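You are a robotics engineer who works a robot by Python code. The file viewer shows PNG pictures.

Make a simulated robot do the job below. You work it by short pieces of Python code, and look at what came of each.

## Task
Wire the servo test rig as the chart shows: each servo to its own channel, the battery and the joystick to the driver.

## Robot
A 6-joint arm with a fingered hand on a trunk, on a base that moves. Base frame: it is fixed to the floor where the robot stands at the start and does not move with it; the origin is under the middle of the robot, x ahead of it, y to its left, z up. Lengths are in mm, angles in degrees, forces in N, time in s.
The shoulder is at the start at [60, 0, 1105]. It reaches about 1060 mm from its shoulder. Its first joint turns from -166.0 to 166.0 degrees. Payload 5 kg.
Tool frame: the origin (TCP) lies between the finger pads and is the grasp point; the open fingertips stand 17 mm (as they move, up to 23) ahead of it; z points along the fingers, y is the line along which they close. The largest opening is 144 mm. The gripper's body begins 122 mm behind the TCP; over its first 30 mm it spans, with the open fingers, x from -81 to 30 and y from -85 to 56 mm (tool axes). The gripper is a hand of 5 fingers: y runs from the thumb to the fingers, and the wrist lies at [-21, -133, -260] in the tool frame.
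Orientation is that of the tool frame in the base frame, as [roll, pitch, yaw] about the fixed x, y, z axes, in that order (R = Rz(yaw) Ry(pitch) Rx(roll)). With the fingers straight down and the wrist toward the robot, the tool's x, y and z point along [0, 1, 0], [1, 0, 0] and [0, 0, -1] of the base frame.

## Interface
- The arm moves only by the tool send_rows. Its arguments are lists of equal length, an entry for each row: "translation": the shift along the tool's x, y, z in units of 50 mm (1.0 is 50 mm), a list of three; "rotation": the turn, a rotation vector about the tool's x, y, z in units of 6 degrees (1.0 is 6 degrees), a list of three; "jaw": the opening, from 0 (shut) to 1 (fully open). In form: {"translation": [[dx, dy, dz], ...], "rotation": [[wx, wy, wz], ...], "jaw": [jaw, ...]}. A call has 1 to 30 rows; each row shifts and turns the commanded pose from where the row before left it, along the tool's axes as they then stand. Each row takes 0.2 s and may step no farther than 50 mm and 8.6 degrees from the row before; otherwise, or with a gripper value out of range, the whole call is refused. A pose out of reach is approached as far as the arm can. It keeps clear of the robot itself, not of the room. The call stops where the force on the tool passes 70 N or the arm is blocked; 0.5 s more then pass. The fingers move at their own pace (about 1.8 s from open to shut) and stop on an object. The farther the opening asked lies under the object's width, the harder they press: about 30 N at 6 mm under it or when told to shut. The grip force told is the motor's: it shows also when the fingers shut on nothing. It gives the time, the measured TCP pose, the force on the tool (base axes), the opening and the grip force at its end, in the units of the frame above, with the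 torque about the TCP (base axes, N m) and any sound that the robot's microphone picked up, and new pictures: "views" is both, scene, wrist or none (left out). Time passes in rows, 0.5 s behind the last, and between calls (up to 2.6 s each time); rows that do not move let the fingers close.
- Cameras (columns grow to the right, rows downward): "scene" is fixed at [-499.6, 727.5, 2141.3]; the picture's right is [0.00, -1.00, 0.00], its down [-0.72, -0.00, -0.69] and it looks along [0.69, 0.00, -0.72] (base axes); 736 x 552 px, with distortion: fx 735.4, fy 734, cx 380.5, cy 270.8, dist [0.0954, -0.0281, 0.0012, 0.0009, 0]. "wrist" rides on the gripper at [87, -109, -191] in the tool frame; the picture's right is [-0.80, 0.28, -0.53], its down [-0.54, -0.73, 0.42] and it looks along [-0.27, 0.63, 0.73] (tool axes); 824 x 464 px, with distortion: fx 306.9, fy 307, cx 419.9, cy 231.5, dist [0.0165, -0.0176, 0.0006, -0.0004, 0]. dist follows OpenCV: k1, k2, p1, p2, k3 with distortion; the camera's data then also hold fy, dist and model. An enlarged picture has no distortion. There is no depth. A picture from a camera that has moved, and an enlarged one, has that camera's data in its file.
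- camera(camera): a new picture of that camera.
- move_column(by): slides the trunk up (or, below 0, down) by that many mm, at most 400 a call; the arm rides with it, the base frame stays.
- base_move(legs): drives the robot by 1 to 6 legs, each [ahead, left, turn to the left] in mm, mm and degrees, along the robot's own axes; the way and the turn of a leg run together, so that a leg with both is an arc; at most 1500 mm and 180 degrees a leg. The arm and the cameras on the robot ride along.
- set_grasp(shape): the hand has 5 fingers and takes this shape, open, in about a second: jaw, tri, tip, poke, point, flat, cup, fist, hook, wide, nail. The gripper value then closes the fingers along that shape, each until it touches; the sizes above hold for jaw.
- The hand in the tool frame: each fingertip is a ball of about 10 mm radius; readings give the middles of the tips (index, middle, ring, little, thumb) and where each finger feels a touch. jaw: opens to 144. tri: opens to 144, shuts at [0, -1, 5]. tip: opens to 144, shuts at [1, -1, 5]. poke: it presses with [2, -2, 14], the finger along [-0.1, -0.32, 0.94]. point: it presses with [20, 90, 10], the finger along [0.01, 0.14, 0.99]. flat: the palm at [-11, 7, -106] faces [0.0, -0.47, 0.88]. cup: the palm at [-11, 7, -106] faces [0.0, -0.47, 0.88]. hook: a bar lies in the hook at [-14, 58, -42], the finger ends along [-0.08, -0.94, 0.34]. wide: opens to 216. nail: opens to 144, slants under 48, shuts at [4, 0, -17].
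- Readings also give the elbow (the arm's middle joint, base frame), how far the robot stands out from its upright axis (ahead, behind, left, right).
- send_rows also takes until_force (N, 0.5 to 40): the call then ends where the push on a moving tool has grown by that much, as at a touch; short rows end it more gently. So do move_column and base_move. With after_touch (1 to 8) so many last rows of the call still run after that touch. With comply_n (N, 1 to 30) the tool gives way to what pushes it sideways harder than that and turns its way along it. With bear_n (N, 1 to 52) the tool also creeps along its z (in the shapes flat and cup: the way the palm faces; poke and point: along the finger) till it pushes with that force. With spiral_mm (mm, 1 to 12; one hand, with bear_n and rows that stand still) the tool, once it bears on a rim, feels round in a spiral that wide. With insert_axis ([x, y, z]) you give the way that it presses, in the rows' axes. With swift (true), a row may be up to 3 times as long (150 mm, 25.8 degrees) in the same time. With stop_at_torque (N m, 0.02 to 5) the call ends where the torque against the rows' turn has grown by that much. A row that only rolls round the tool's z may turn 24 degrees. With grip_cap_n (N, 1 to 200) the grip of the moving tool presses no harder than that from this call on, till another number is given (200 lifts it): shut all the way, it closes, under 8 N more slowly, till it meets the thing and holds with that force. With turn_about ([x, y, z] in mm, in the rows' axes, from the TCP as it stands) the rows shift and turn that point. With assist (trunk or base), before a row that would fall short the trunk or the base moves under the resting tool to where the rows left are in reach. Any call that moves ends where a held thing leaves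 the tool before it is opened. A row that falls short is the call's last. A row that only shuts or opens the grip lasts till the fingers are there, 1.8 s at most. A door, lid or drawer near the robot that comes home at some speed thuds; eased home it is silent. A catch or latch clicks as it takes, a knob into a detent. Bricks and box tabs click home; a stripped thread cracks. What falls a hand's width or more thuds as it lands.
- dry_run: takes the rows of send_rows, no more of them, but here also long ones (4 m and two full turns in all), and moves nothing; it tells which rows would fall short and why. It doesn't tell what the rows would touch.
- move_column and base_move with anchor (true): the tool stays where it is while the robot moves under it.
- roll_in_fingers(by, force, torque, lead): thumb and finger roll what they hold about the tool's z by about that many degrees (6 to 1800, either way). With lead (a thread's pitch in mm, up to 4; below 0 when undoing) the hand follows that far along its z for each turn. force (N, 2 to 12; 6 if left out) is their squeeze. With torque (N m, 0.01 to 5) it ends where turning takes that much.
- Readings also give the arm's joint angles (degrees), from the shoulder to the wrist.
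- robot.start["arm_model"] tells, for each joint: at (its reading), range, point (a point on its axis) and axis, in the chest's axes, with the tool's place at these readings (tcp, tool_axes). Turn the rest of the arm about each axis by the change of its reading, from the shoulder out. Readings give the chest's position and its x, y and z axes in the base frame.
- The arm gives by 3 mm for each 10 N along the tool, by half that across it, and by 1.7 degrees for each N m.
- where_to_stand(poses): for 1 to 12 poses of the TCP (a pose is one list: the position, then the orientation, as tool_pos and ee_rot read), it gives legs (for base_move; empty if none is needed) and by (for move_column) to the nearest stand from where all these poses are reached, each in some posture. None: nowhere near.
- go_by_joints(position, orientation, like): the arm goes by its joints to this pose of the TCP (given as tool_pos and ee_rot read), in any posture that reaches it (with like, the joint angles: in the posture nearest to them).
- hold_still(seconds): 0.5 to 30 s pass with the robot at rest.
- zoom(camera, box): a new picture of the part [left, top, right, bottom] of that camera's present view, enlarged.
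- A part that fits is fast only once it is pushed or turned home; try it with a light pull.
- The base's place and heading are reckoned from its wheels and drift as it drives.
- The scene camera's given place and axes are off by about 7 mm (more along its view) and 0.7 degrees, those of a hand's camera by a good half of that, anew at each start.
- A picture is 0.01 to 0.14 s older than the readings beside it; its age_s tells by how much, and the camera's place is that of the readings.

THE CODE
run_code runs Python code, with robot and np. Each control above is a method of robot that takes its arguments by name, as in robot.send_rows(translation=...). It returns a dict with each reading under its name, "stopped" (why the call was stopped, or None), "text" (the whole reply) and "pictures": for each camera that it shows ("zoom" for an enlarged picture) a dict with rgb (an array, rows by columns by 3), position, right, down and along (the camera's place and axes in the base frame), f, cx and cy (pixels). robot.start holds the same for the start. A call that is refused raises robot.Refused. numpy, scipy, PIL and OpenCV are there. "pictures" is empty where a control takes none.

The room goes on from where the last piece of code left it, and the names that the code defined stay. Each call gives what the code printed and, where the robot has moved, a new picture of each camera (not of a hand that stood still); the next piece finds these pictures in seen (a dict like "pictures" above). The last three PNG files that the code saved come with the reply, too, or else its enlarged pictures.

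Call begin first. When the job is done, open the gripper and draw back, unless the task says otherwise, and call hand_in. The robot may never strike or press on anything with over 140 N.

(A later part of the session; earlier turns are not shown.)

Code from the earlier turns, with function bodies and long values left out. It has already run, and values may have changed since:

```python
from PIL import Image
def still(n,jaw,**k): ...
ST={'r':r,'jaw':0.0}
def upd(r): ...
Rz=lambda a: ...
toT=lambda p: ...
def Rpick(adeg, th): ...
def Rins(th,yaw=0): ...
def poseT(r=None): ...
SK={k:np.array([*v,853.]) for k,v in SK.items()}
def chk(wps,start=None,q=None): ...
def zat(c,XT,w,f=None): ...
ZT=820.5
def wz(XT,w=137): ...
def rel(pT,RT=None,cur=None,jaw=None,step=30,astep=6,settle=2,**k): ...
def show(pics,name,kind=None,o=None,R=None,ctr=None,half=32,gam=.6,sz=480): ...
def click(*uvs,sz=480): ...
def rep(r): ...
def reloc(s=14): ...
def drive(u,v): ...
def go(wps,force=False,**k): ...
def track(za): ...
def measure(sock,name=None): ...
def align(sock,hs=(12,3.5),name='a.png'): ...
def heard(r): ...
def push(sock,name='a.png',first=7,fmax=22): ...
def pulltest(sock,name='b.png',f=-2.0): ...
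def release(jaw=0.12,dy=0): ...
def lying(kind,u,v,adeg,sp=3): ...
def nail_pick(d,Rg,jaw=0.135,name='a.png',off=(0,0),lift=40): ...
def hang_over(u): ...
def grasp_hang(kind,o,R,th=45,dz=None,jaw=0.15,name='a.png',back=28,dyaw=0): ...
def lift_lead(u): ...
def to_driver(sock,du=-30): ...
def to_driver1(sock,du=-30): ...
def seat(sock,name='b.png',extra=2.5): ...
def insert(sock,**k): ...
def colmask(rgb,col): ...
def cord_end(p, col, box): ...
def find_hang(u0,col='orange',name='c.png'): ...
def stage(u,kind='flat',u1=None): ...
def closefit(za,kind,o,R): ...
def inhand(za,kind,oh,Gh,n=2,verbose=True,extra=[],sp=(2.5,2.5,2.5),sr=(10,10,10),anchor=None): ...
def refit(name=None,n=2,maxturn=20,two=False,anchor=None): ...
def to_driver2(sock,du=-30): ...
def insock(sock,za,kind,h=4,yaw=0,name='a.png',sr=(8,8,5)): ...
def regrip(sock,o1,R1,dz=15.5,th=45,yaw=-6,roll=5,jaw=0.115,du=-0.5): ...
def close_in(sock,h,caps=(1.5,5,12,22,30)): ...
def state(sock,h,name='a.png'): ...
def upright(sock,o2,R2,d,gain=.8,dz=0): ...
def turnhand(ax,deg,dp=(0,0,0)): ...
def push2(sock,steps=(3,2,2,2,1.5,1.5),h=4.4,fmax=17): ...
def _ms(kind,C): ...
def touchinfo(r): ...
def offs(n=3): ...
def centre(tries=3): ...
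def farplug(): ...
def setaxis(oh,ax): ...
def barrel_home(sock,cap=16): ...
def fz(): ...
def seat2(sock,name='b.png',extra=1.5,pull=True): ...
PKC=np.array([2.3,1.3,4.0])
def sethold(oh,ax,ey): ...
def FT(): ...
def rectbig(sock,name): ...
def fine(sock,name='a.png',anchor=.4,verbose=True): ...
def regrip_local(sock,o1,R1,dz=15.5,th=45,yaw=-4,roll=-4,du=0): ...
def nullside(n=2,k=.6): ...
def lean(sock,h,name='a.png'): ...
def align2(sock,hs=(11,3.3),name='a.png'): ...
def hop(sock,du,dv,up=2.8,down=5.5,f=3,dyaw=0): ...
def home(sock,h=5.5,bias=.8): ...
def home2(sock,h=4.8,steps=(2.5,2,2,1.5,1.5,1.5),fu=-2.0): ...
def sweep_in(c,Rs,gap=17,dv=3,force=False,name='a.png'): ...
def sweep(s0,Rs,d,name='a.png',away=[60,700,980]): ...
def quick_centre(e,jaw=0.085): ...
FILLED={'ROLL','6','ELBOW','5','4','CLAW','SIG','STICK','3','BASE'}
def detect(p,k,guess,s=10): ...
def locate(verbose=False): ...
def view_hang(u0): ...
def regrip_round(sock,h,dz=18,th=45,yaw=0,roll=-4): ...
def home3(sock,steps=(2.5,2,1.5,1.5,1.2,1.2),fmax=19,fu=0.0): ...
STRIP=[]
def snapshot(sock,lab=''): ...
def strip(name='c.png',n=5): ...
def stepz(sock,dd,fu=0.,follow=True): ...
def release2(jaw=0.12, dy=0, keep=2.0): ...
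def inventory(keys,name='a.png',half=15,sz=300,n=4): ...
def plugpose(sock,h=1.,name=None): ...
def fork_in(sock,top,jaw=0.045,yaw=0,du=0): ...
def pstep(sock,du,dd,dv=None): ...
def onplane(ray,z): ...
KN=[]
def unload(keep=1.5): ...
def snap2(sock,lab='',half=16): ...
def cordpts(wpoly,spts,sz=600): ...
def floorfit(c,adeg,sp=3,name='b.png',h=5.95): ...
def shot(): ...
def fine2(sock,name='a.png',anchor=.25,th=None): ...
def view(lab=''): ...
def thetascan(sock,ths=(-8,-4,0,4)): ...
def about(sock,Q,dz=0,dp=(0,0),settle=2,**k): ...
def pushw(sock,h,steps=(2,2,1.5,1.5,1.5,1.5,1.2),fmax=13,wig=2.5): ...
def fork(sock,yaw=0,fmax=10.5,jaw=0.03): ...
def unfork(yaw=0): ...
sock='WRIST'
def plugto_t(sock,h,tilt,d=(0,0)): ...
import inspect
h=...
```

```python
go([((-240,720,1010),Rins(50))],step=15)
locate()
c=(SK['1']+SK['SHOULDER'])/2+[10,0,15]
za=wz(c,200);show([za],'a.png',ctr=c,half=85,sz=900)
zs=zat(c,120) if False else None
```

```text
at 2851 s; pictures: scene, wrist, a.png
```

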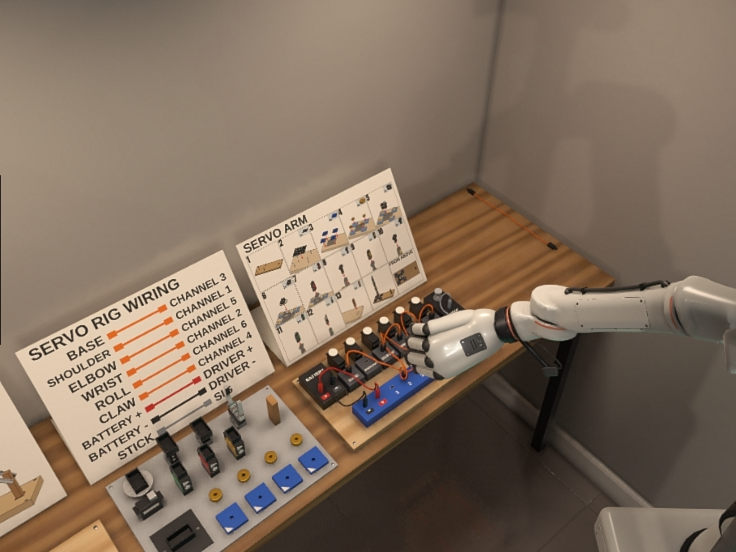

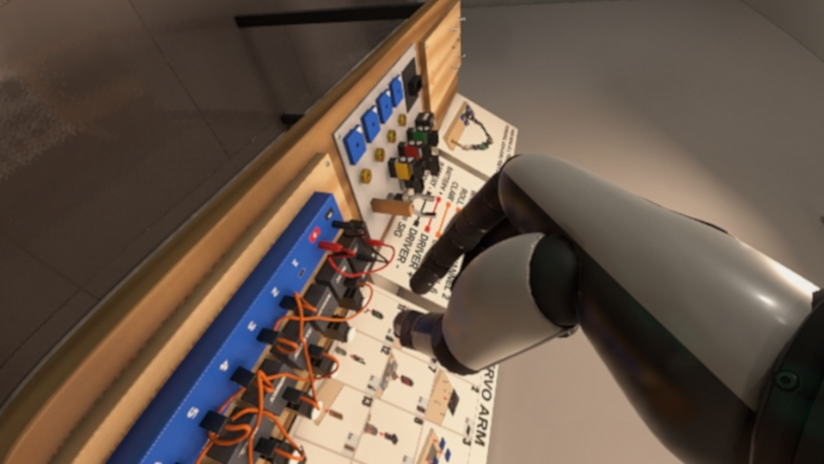

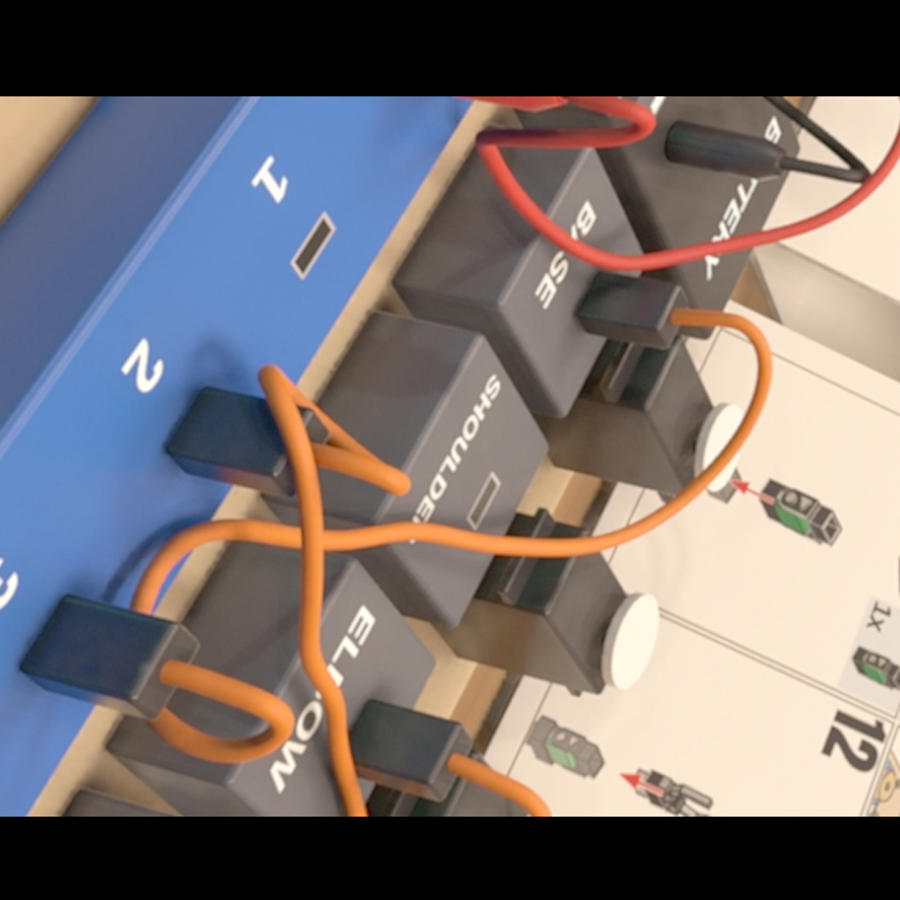

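```python
zs=zat('scene',c,125)
show([za,zs],'a.png',ctr=c,half=85,sz=700)
```

```text
at 2851 s; pictures: a.png
```

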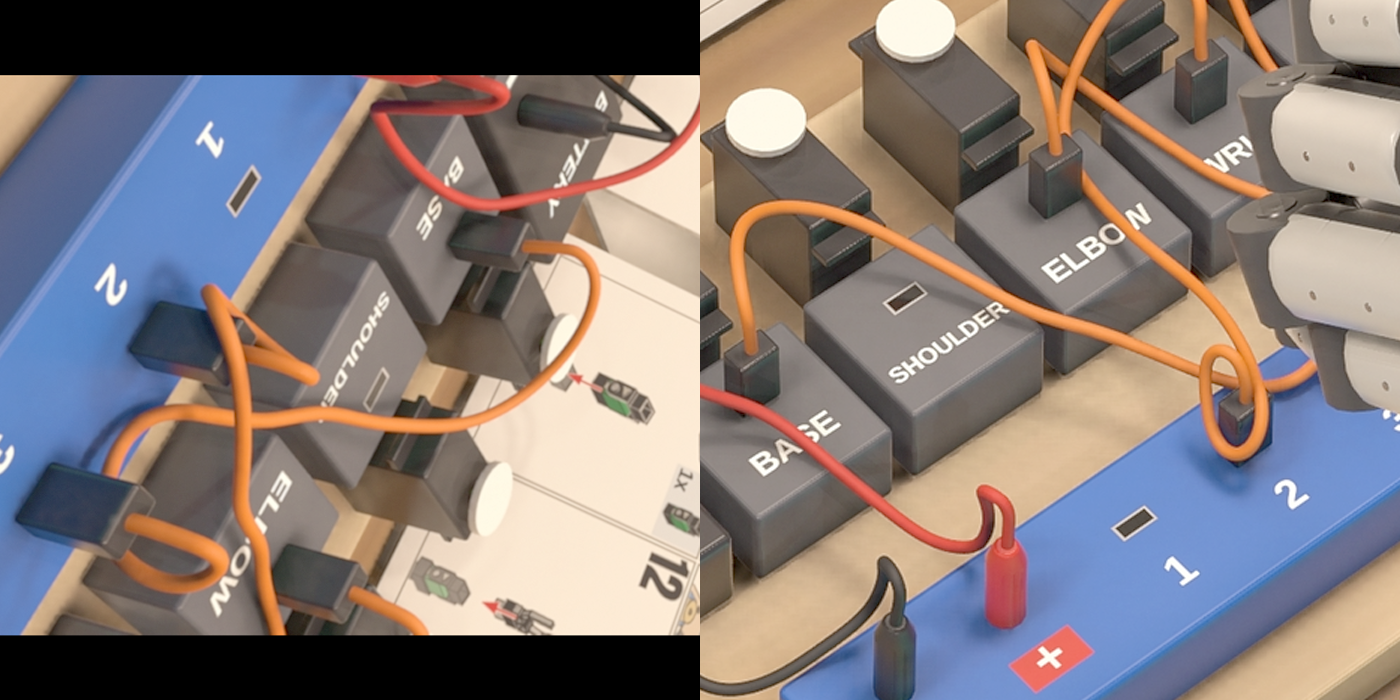

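```python
sock='SHOULDER'
wp=[(527,245),(575,250),(597,285),(585,335),(545,378),(500,408),(440,426),(380,422),(315,413),(255,420),(170,412),(125,440),(113,470)]
pts=cordpts(wp,[(750,340),(738,250),(760,213),(810,208),(860,222),(910,247),(960,277),(1010,303),(1060,320),(1130,345),(1190,370)],sz=700)
sock='1'
print('ch2 loop')
wp=[(245,352),(300,378),(316,378),(260,335),(210,290),(225,315),(243,380),(243,500),(260,550),(275,630)]
pts2=cordpts(wp,[(1222,350),(1205,390),(1215,440),(1240,455),(1262,420),(1255,370),(1230,320),(1180,270)],sz=700)
```

```text
(750, 340) [-48.43  -1.33  24.56] [0.12, 0.12] [539. 246.]
(738, 250) [-40.77  12.67  39.59] [0.13, 0.13] [591. 310.]
(760, 213) [-14.19  39.27   6.16] [0.0, 0.0] [465. 418.]
(810, 208) [-11.99  21.78  23.28] [0.17, 0.17] [500. 408.]
(860, 222) [-14.81  -1.58  43.3 ] [0.04, 0.04] [552. 371.]
(910, 247) [ 4.71  3.69 12.62] [0.03, 0.03] [415. 424.]
(960, 277) [11.03 -7.93  7.23] [0.01, 0.01] [369. 420.]
(1010, 303) [ 16.74 -20.27   4.69] [0.02, 0.02] [331. 415.]
(1060, 320) [ 22.88 -31.98   4.63] [0.03, 0.03] [300. 415.]
(1130, 345) [ -1.98 -85.63  70.32] [0.05, 0.05] [547. 247.]
(1190, 370) [ 48.6  -51.6  -16.93] [0.06, 0.06] [118. 458.]
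ch2 loop
(1222, 350) [32.96  7.51 32.51] [0.01, 0.01] [309. 378.]
(1205, 390) [31.88 11.58 13.53] [0.05, 0.05] [238. 364.]
(1215, 440) [25.78  0.69 10.3 ] [0.1, 0.1] [220. 307.]
(1240, 455) [26.53 -7.46 12.29] [0.11, 0.11] [210. 290.]
(1262, 420) [32.95 -7.62 20.65] [0.01, 0.01] [228. 326.]
(1255, 370) [34.46 -2.64 33.88] [0.0, 0.0] [293. 360.]
(1230, 320) [47.03 20.24 20.  ] [0.27, 0.27] [243. 460.]
(1180, 270) [50.64 42.75 13.57] [0.03, 0.03] [249. 517.]
at 2851 s; pictures: none, as the robot has not moved
```

```python
zA=za
go([((-345,700,990),Rins(45,-5))],step=15)
locate()
c=SK['SHOULDER']+[5,-15,20]
zB=wz(c,190)
show([zA,zB],'a.png',ctr=c,half=70,sz=700)
print(toT(zA['position']),toT(zB['position']),toT(zs['position']))
```

```text
[-129.26  510.62 1067.28] [-252.73  488.56 1066.57] [-878.68   85.84 2139.97]
at 2854 s; pictures: scene, wrist, a.png
```

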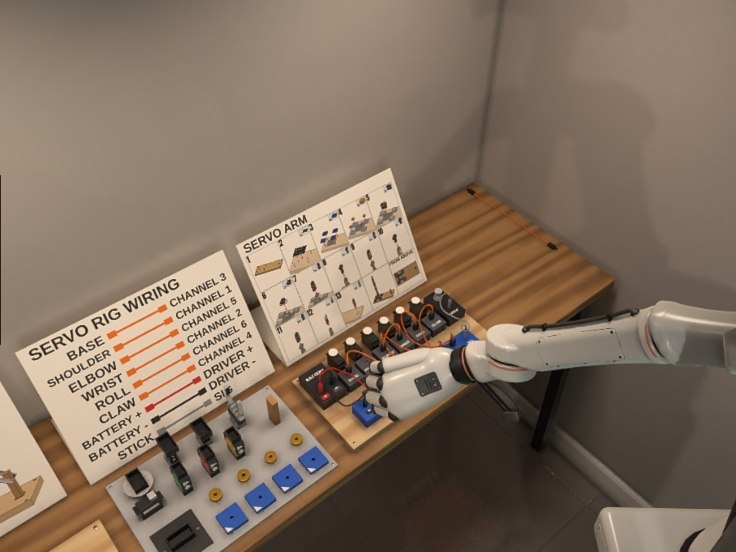

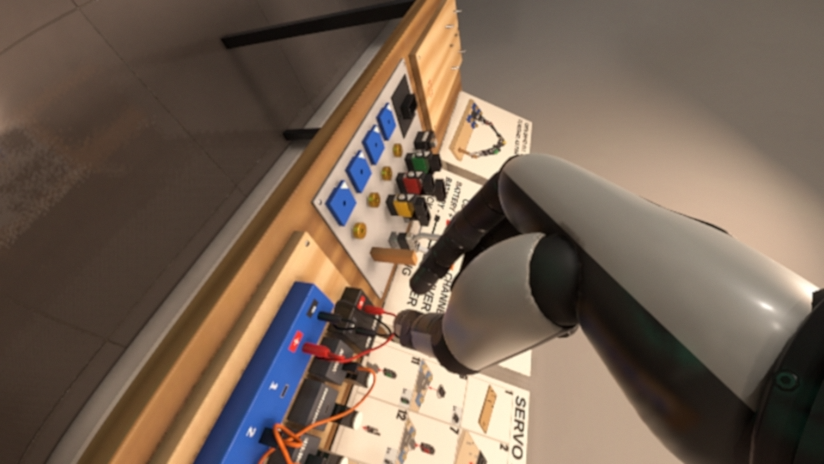

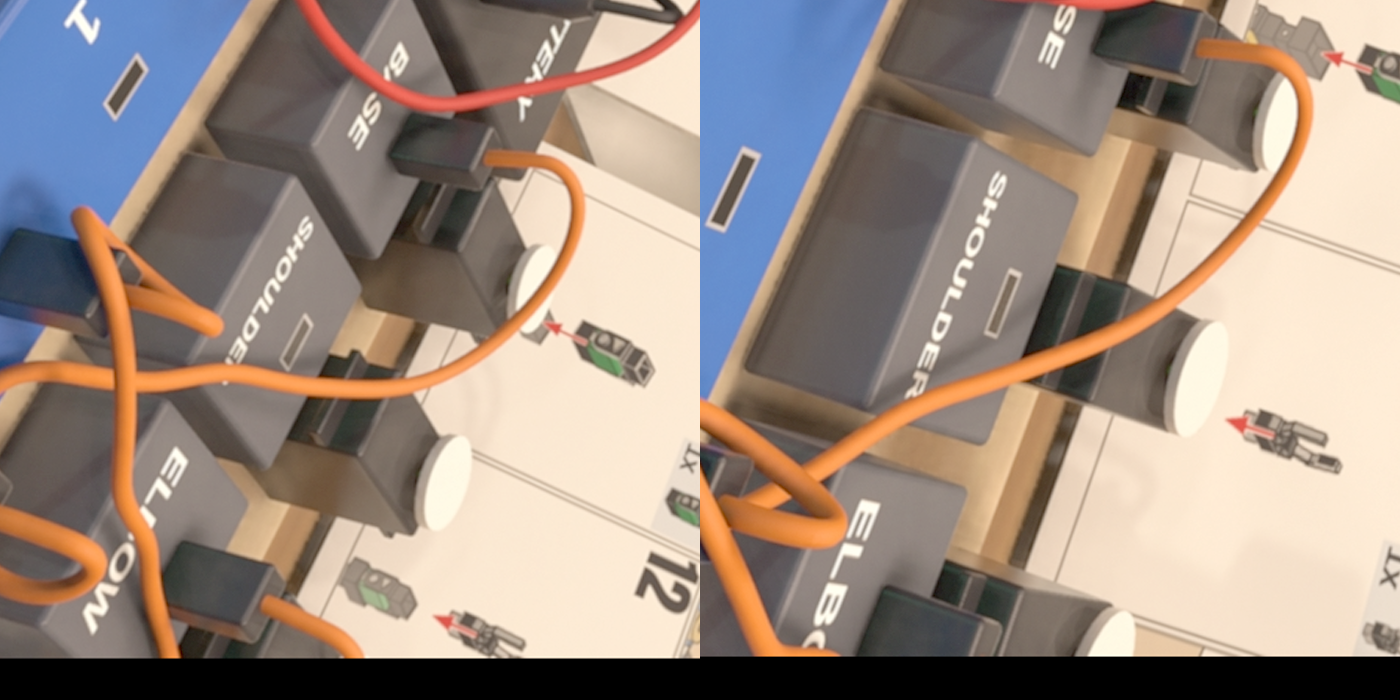

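```python
sock='SHOULDER'
wp=[(490,158),(545,160),(572,180),(578,215),(562,270),(520,325),(470,362),(410,385),(350,389),(290,382),(225,374),(160,382),(60,372),(10,380)]
pts=cordpts(wp,[(1210,47),(1280,60),(1303,105),(1290,165),(1250,228),(1190,285),(1130,327),(1060,358),(990,381),(920,407),(850,447),(780,490)],sz=700)
```

```text
(1210, 47) [-48.43  -0.42  21.71] [0.1, 0.1] [495. 158.]
(1280, 60) [-77.01 155.36 -34.61] [0.05, 0.05] [495. 344.]
(1303, 105) [-43.55   4.64  41.4 ] [0.01, 0.01] [577. 209.]
(1290, 165) [-30.2  -19.44  52.99] [0.05, 0.05] [578. 212.]
(1250, 228) [-15.58 -58.4   66.96] [0.09, 0.09] [570. 178.]
(1190, 285) [ -4.75 -81.78  71.43] [0.03, 0.03] [536. 160.]
(1130, 327) [-2.88 14.83 18.14] [0.03, 0.03] [405. 385.]
(1060, 358) [ 5.12  3.43 12.69] [0.08, 0.08] [345. 388.]
(990, 381) [11.56 -9.7   8.66] [0.07, 0.07] [290. 382.]
(920, 407) [ 17.94 -23.1    5.73] [0.16, 0.16] [236. 375.]
(850, 447) [ 25.59 -34.25   2.78] [0.14, 0.14] [176. 380.]
(780, 490) [ 32.76 -48.67   3.33] [0.02, 0.02] [127. 379.]
at 2854 s; pictures: none, as the robot has not moved
```

```python
Rn=Rins(52);S=SK['SHOULDER']
def tipat(x): return S+np.array(x,float)-Rn@np.array([0.5,0,4.5])   # middle between the two tip centres
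print(Rn.round(2))
ST['jaw']=0;upd(still(4,0,grip_cap_n=3))
go([(tipat((-14,-50,95)),Rn),(tipat((-14,-12,45)),Rn)],step=10,until_force=3)
p,R=locate();ST['cur']=(p,R);print(p-tipat((-14,-12,45)),ST['r']['fingertips'])
show([wz(S+[0,0,15],160)],'a.png',ctr=S+[0,0,15],half=50,sz=600)
```

```text
[[ 0.   -1.    0.  ]
 [-0.62  0.    0.79]
 [-0.79  0.   -0.62]]
[ 2.14 -0.81  0.34] [[2.5, 6.2, 5.7], [-11.7, -5.1, -69.2], [-34.5, -10.5, -80.6], [-50.5, -12.4, -90.2], [0.4, -10.9, 5.2]]
at 2868 s; pictures: scene, wrist, a.png
```

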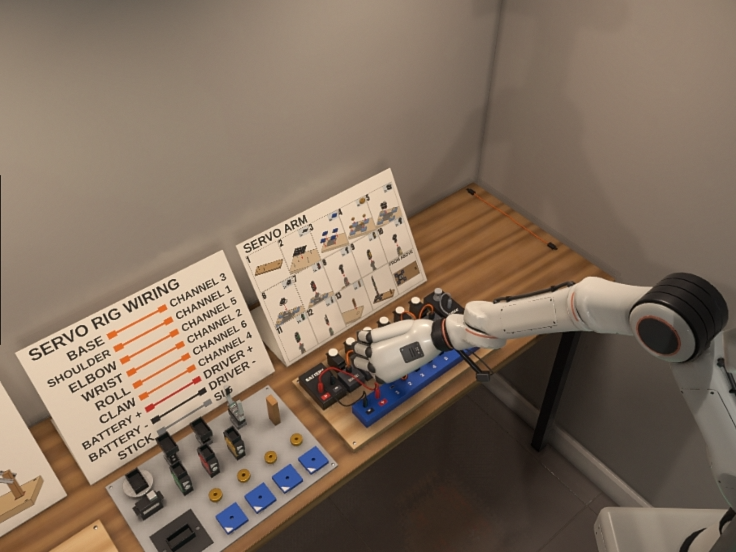

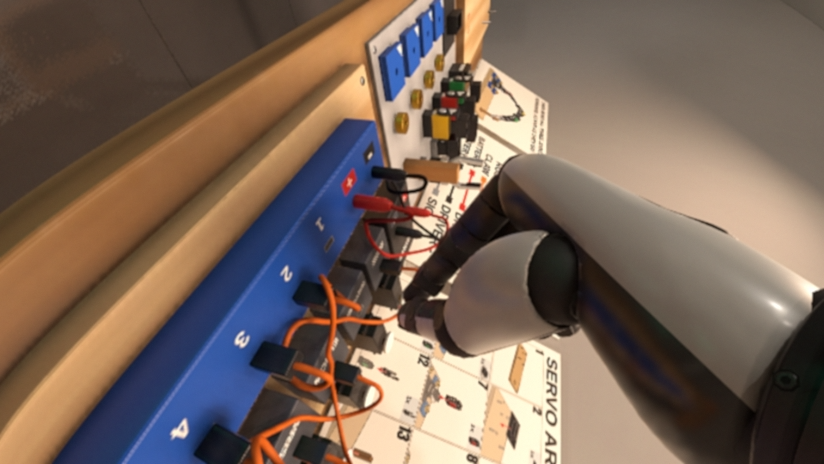

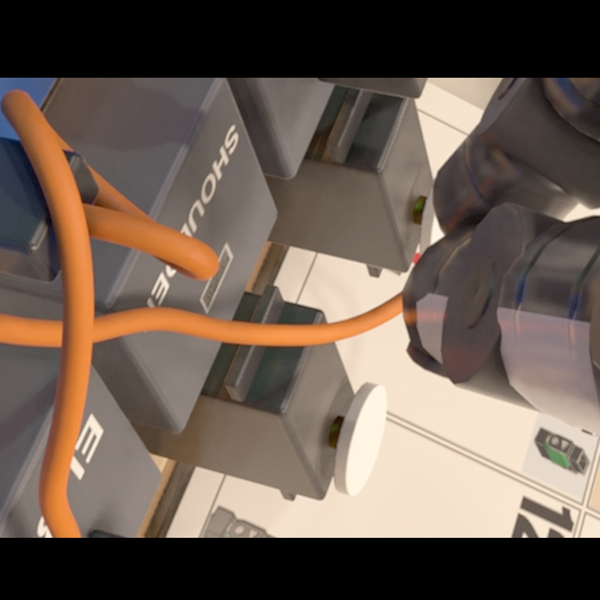

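```python
r=rel(tipat((-15,-10,14.5)),Rn,step=5,until_force=2.5);print(FT(),r['stopped'])
if not r['stopped']:
    r=rel(tipat((-2,-4,14.5)),Rn,step=3,until_force=2.5);print(FT(),r['stopped']);snap2('SHOULDER','mid',half=40)
if not r['stopped']:
    r=rel(tipat((12,0,14.5)),Rn,step=3,until_force=2.5);print(FT(),r['stopped']);snap2('SHOULDER','end',half=40)
    r=rel(tipat((-8,-8,16)),Rn,step=4,until_force=2.5);r=rel(tipat((-14,-16,48)),Rn,step=6,until_force=2.5);snap2('SHOULDER','back',half=40)
strip('a.png',3)
```

```text
[0.03 0.32 0.28] None
[-0.31 -0.19  0.16] None
[-0.38  0.23 -0.1 ] None
at 2889 s; pictures: scene, wrist, c.png, a.png
```

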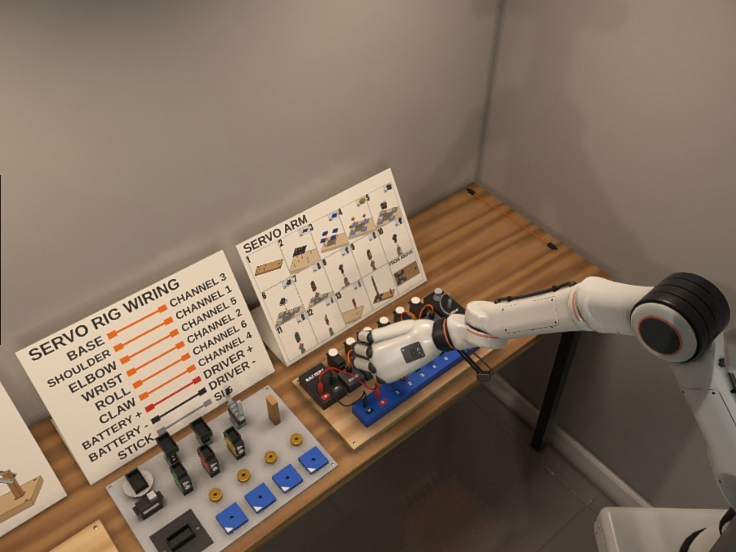

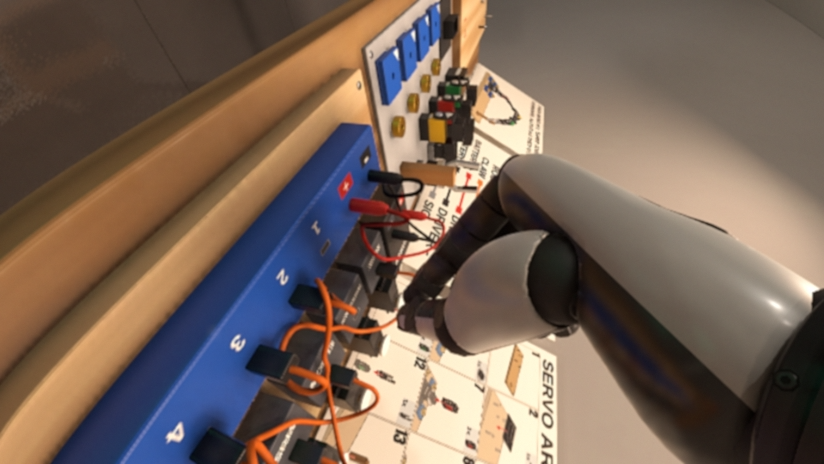

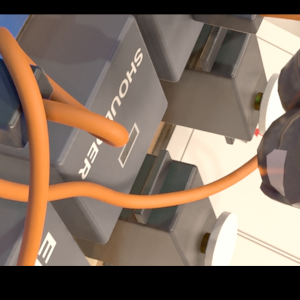

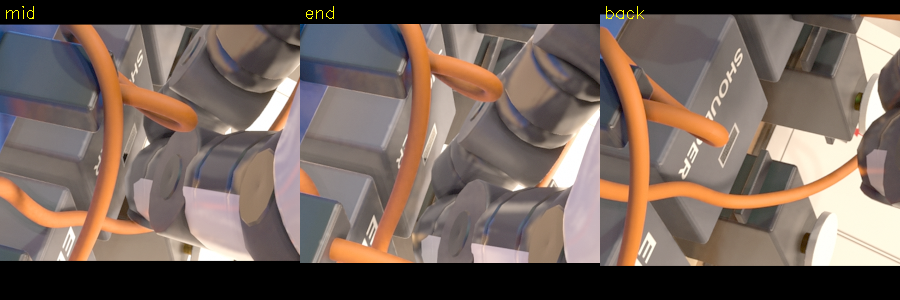

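```python
go([(tipat((-14,-60,110)),Rn),((-200,700,1020),Rins(35)),((-20,660,1020),Rins(20))],step=20)
drive(0,170);reloc()
```

```text
base [  3.4  175.31] None
13 offset [2.64 2.11] sd [0.19 0.19]
reloc [-2.06  0.67  0.12] inliers 13 of 13
at 2900 s; pictures: scene, wrist, 6996_zoom.png, 6997_zoom.png, 6998_zoom.png
```

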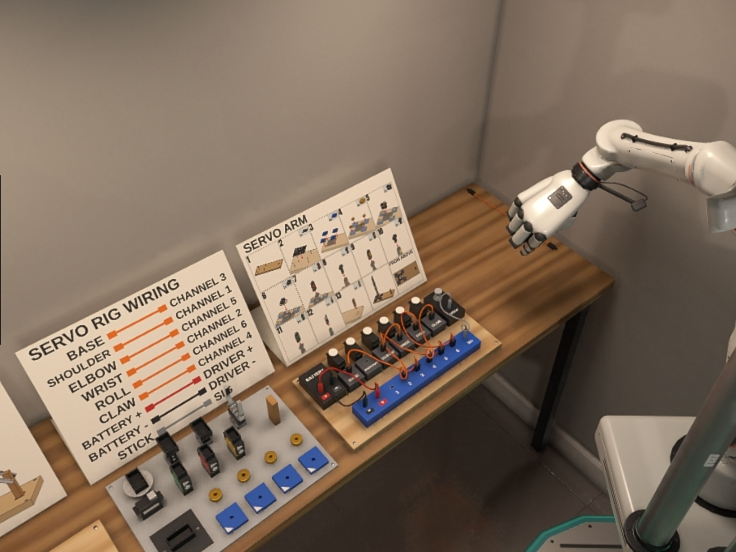

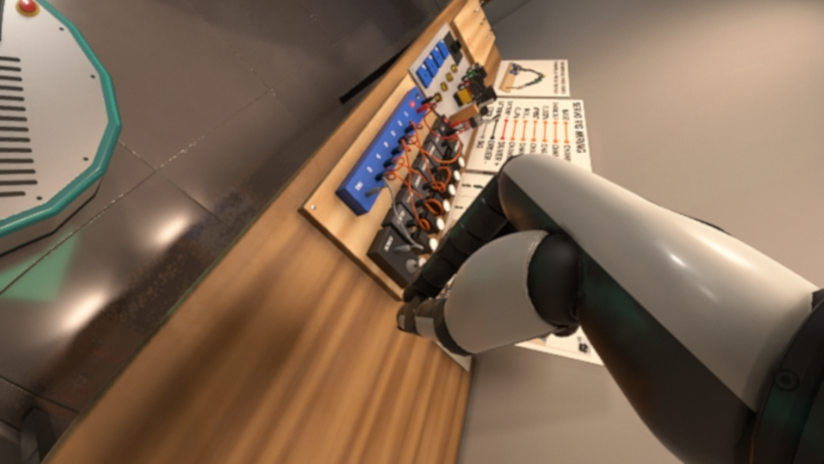

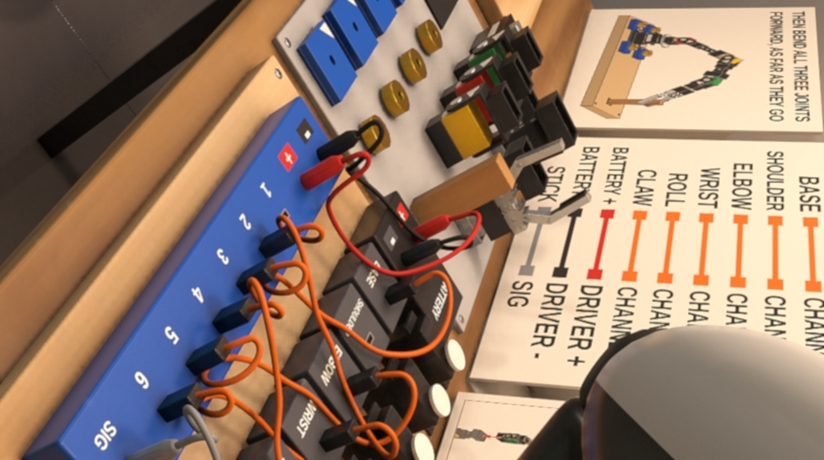

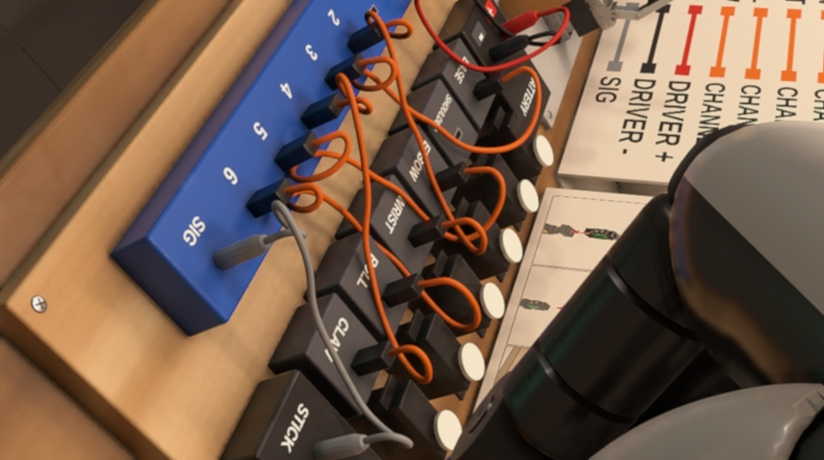

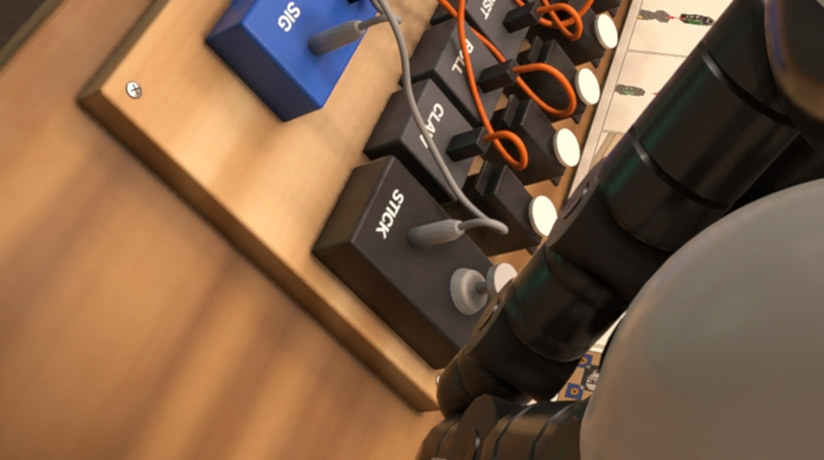

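```python
go([((100,620,1000),Rins(20,-15))],step=25)
d=lying('flat',359.1,864.9,-88)
c=np.array([355,980,ZT])
show([zat('scene',c,170)],'a.png',ctr=c,half=190,sz=800)
print(PKC,KN)
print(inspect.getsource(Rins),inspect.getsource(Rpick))
for k in ('Rs','Rs0','Rs1','Rs2','s0'):
    if k in globals(): print(k,np.round(globals()[k],2))
```

```text
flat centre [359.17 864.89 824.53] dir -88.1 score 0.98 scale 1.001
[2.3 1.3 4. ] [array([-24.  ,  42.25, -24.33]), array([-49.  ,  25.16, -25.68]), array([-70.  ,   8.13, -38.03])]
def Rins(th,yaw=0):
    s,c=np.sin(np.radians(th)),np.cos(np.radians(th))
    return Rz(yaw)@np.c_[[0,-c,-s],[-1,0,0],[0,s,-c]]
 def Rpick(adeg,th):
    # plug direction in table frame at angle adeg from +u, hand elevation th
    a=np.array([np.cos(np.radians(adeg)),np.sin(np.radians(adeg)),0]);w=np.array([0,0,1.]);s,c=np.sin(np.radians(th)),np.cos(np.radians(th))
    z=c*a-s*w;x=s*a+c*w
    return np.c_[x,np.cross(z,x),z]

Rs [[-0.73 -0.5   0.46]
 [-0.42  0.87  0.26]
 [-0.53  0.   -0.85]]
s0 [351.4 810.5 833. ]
at 2907 s; pictures: scene, wrist, a.png
```

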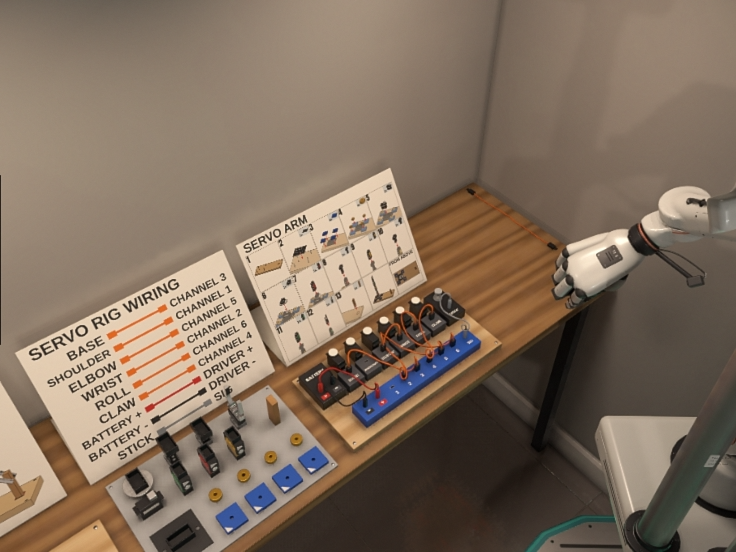

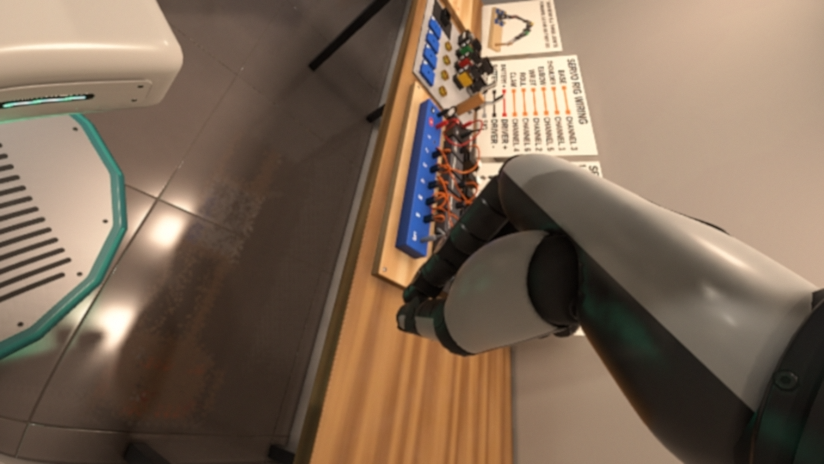

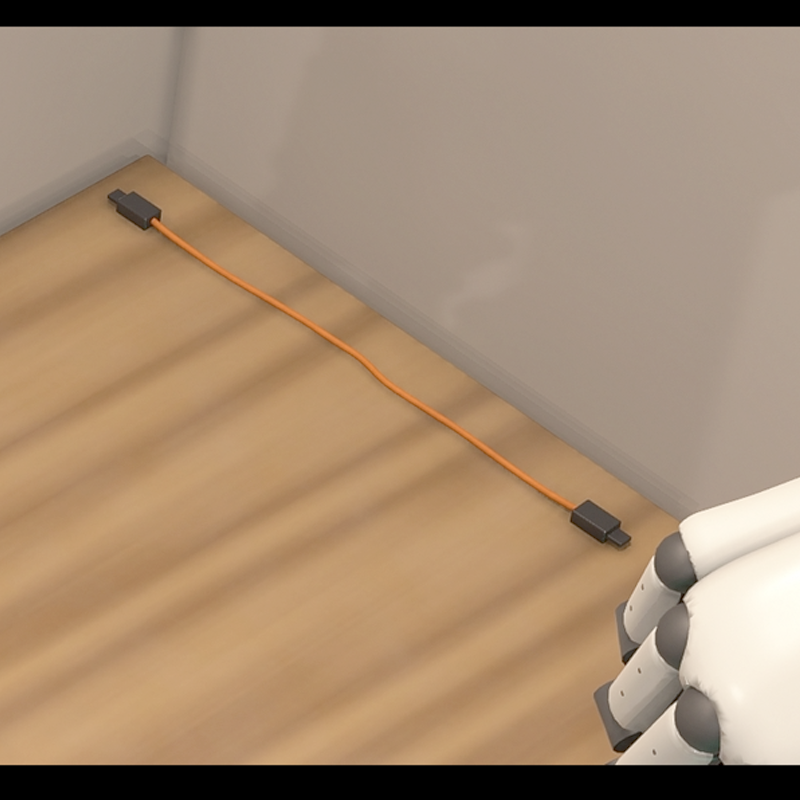

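```python
for uv in ((150,156),(400,335),(670,520)):
    print(onplane(click(uv,sz=800),ZT))
r=upd(robot.set_grasp(shape='poke'));ST['jaw']=0;r=upd(still(3,0));print(r['fingertips'])
c=d['c'];s0=np.array([c[0]+17,c[1]+4,ZT+12.5])
for th,yw in ((32,-60),(42,-60),(48,-60),(48,-70),(45,-50),(52,-60)):
    Rs=Rins(th,yw);p=s0-Rs@PKC
    pts=[p+Rs@k for k in KN]+[p+Rs@np.array(t) for t in r['fingertips']]
    print(th,yw,'max u of knuckle centres',np.round([q[0] for q in pts]),'min z',np.round(min(q[2] for q in pts[4:])-ZT),'cam z',round((p+Rs@[87,-109,-191])[2]-ZT),chk([(p+[-60,-60,100],Rs),(p,Rs)]))
```

```text
[ 391.93 1182.6   820.5 ]
[ 389.02 1011.69  820.5 ]
[390.38 846.89 820.5 ]
[[4.1, -0.5, 4.4], [-13.5, -4.6, -66.7], [-35.4, -9.8, -79.2], [-52.6, -11.6, -86.5], [9.3, -5.5, -57.7]]
32 -60 max u of knuckle centres [362. 388. 407. 376. 358. 371. 381. 346.] min z 61.0 cam z 133 {'ok': True, 'margin': 14, 'jump': 4, 'err': np.float64(0.0), 'umax': 344, 'q6min': 21, 'q': array([ -7.,  40.,   0.,  98., -78., -23.,  24.])}
42 -60 max u of knuckle centres [356. 380. 395. 376. 348. 358. 366. 339.] min z 54.0 cam z 101 {'ok': True, 'margin': 14, 'jump': 13, 'err': np.float64(0.0001), 'umax': 317, 'q6min': 20, 'q': array([ -9.,  39.,   0., 105., -37., -25., -20.])}
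48 -60 max u of knuckle centres [353. 375. 388. 376. 343. 350. 356. 336.] min z 49.0 cam z 80 {'ok': True, 'margin': 13, 'jump': 14, 'err': np.float64(0.0001), 'umax': 302, 'q6min': 24, 'q': array([-10.,  40.,   0., 108., -19., -31., -37.])}
48 -70 max u of knuckle centres [359. 380. 390. 376. 339. 346. 352. 331.] min z 49.0 cam z 80 {'ok': True, 'margin': 13, 'jump': 20, 'err': np.float64(0.0001), 'umax': 277, 'q6min': 17, 'q': array([-15.,  40.,   0., 108.,   8., -29., -54.])}
45 -50 max u of knuckle centres [349. 373. 388. 377. 350. 359. 365. 343.] min z 51.0 cam z 90 {'ok': True, 'margin': 14, 'jump': 8, 'err': np.float64(0.0), 'umax': 336, 'q6min': 30, 'q': array([ -6.,  40.,   0., 105., -50., -34., -14.])}
52 -60 max u of knuckle centres [350. 371. 383. 376. 339. 345. 350. 334.] min z 45.0 cam z 66 {'ok': True, 'margin': 13, 'jump': 14, 'err': np.float64(0.0001), 'umax': 293, 'q6min': 25, 'q': array([-11.,  40.,   0., 110., -10., -37., -44.])}
at 2912 s; pictures: scene, wrist
```

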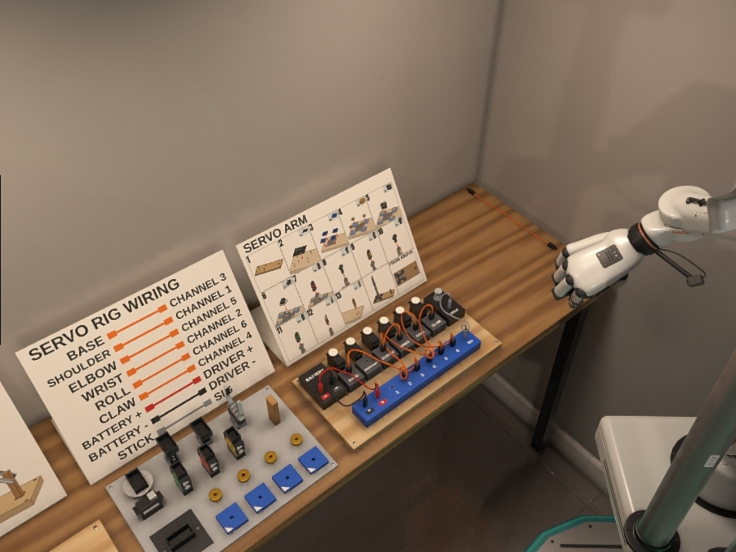

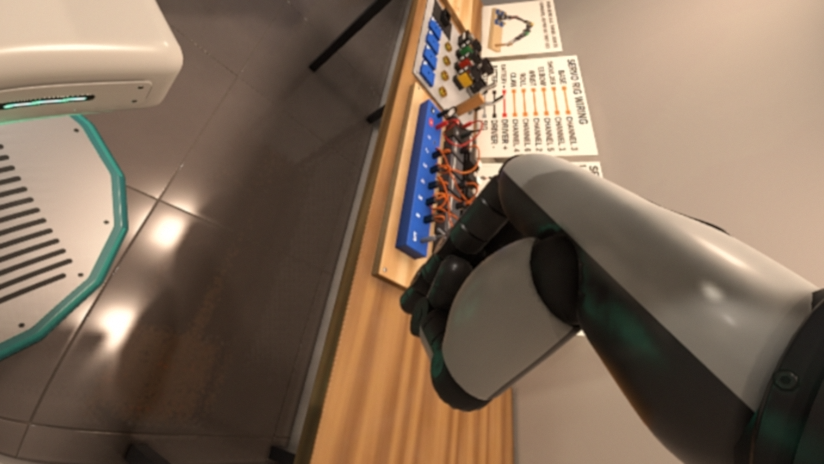

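```python
r=upd(still(3,0,grip_cap_n=20));print(r['fingertips'][0]);PKC=np.array(r['fingertips'][0],float)
Rs=Rins(48,-55)
go([((200,720,980),Rins(35,-40)),((290,820,930),Rs)],step=20,astep=4)
s0=sweep_in(c,Rs,gap=18,dv=4)
```

```text
[3.3, -0.2, 3.6]
locate 0 [366.36 857.16 917.06] reading [367.01 856.86 917.2 ]
locate 0 [375.2  869.23 853.28] reading [375.72 868.97 853.7 ]
{'contact_force': [0.7, -0.5, 0.4], 'touch': None, 'width': 0.1, 'gripper_force': 0.0} [] None
at 2924 s; pictures: scene, wrist, a.png
```

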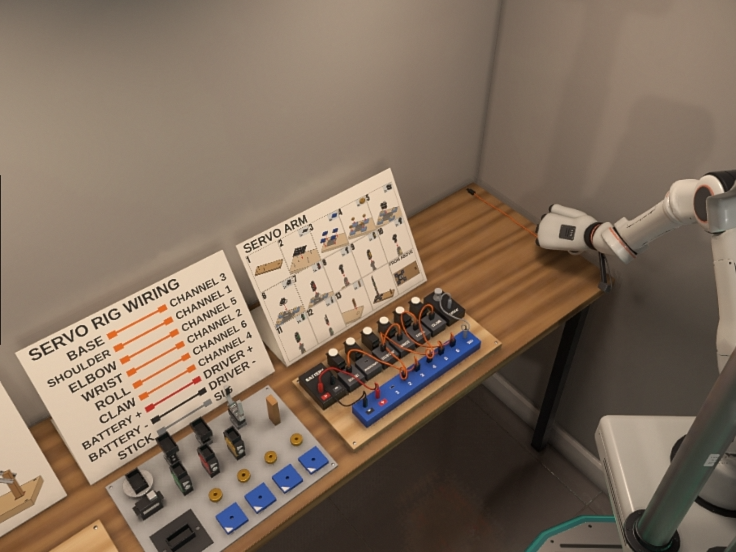

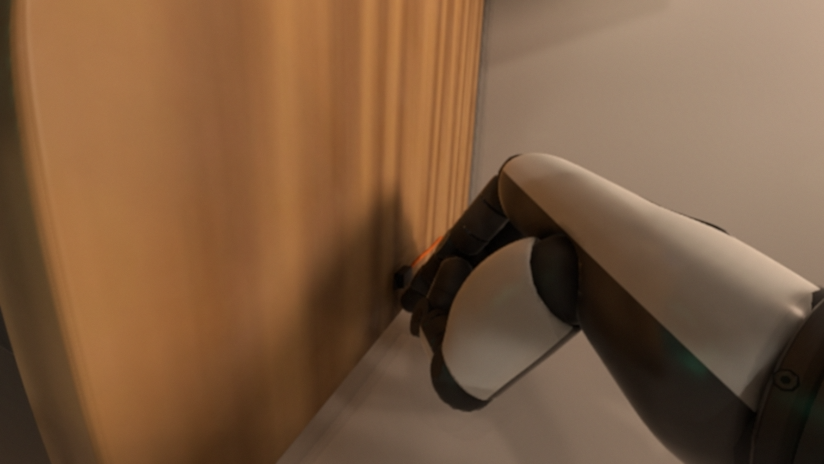

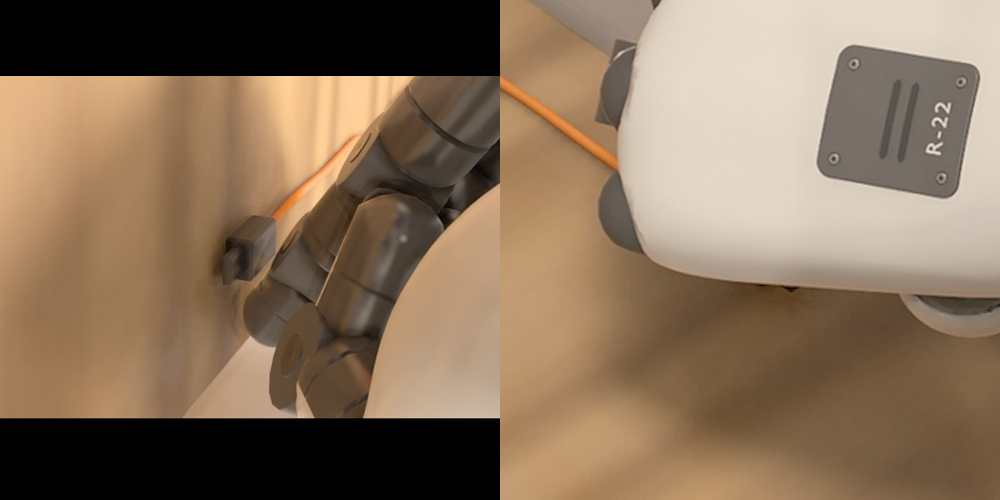

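```python
def sw(dd,R1,lab):
    e=s0+[dd[0],dd[1],0];r=rel(e-R1@PKC,R1,step=3,astep=1.5,settle=2,until_force=4);rep(r)
    show([wz(e,220)],'c.png',ctr=e,half=50,sz=400);im=np.array(Image.open('c.png')).copy();STRIP.append(im);return r
STRIP.clear()
r=sw((-22,1),Rins(42,-57),'1')
if not r['stopped']: r=sw((-50,5),Rins(32,-60),'2')
strip('a.png',2)
```

```text
{'contact_force': [-0.3, -0.8, 1.5], 'touch': [[12.1, 5.3, 1.4], None, None, None, None], 'width': 0.1, 'gripper_force': 0.0} [] None
{'contact_force': [0.6, 0.2, 2.0], 'touch': [[7.6, 5.8, 15.0], None, None, None, None], 'width': 0.1, 'gripper_force': 0.1} [] None
at 2928 s; pictures: scene, wrist, c.png, a.png
```

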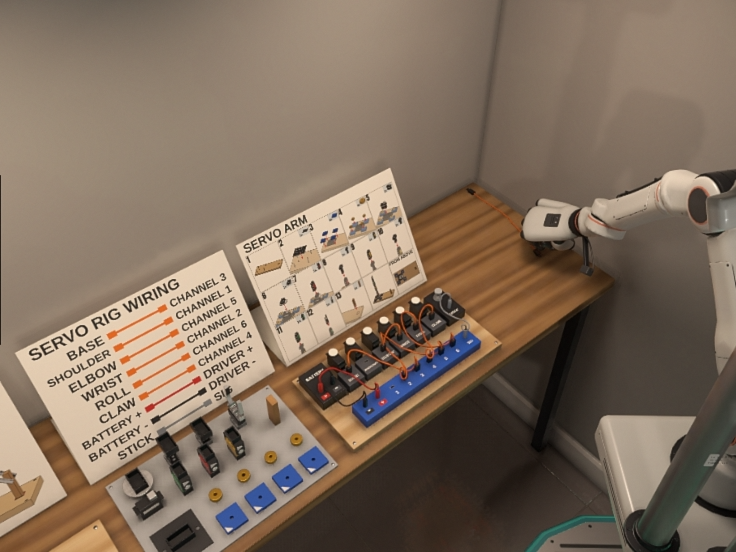

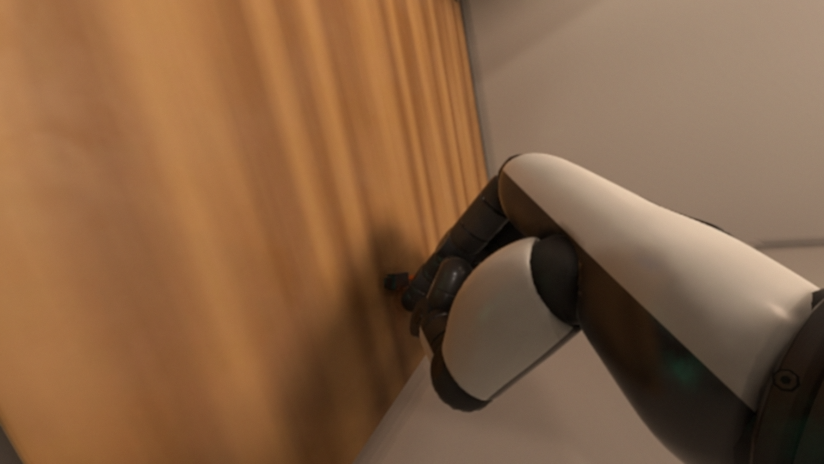

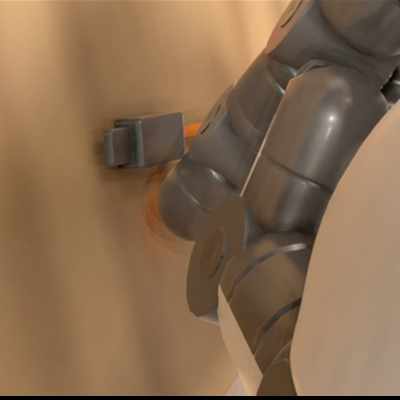

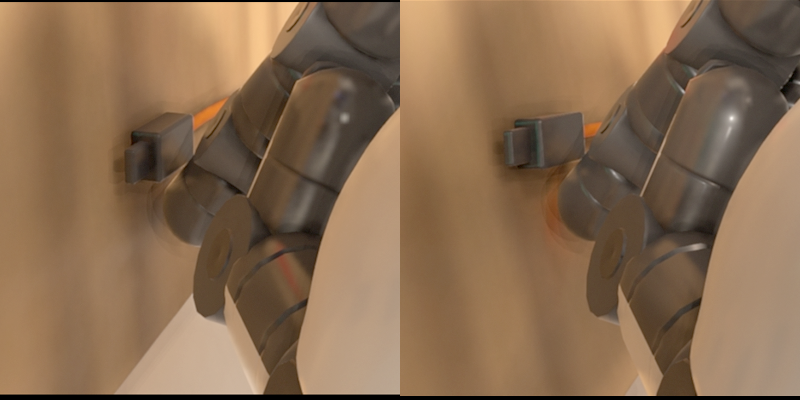

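```python
s0[2]+=0.9
Rs=Rins(32,-60)
r=sw((-75,12),Rs,'3')
if not r['stopped']: r=sw((-100,21),Rs,'4')
strip('a.png',2)
```

```text
{'contact_force': [-1.1, -1.0, -0.6], 'touch': None, 'width': 0.1, 'gripper_force': 0.2} [] None
{'contact_force': [-0.7, 0.9, 0.7], 'touch': None, 'width': 0.1, 'gripper_force': 0.1} [] None
at 2933 s; pictures: scene, wrist, c.png, a.png
```

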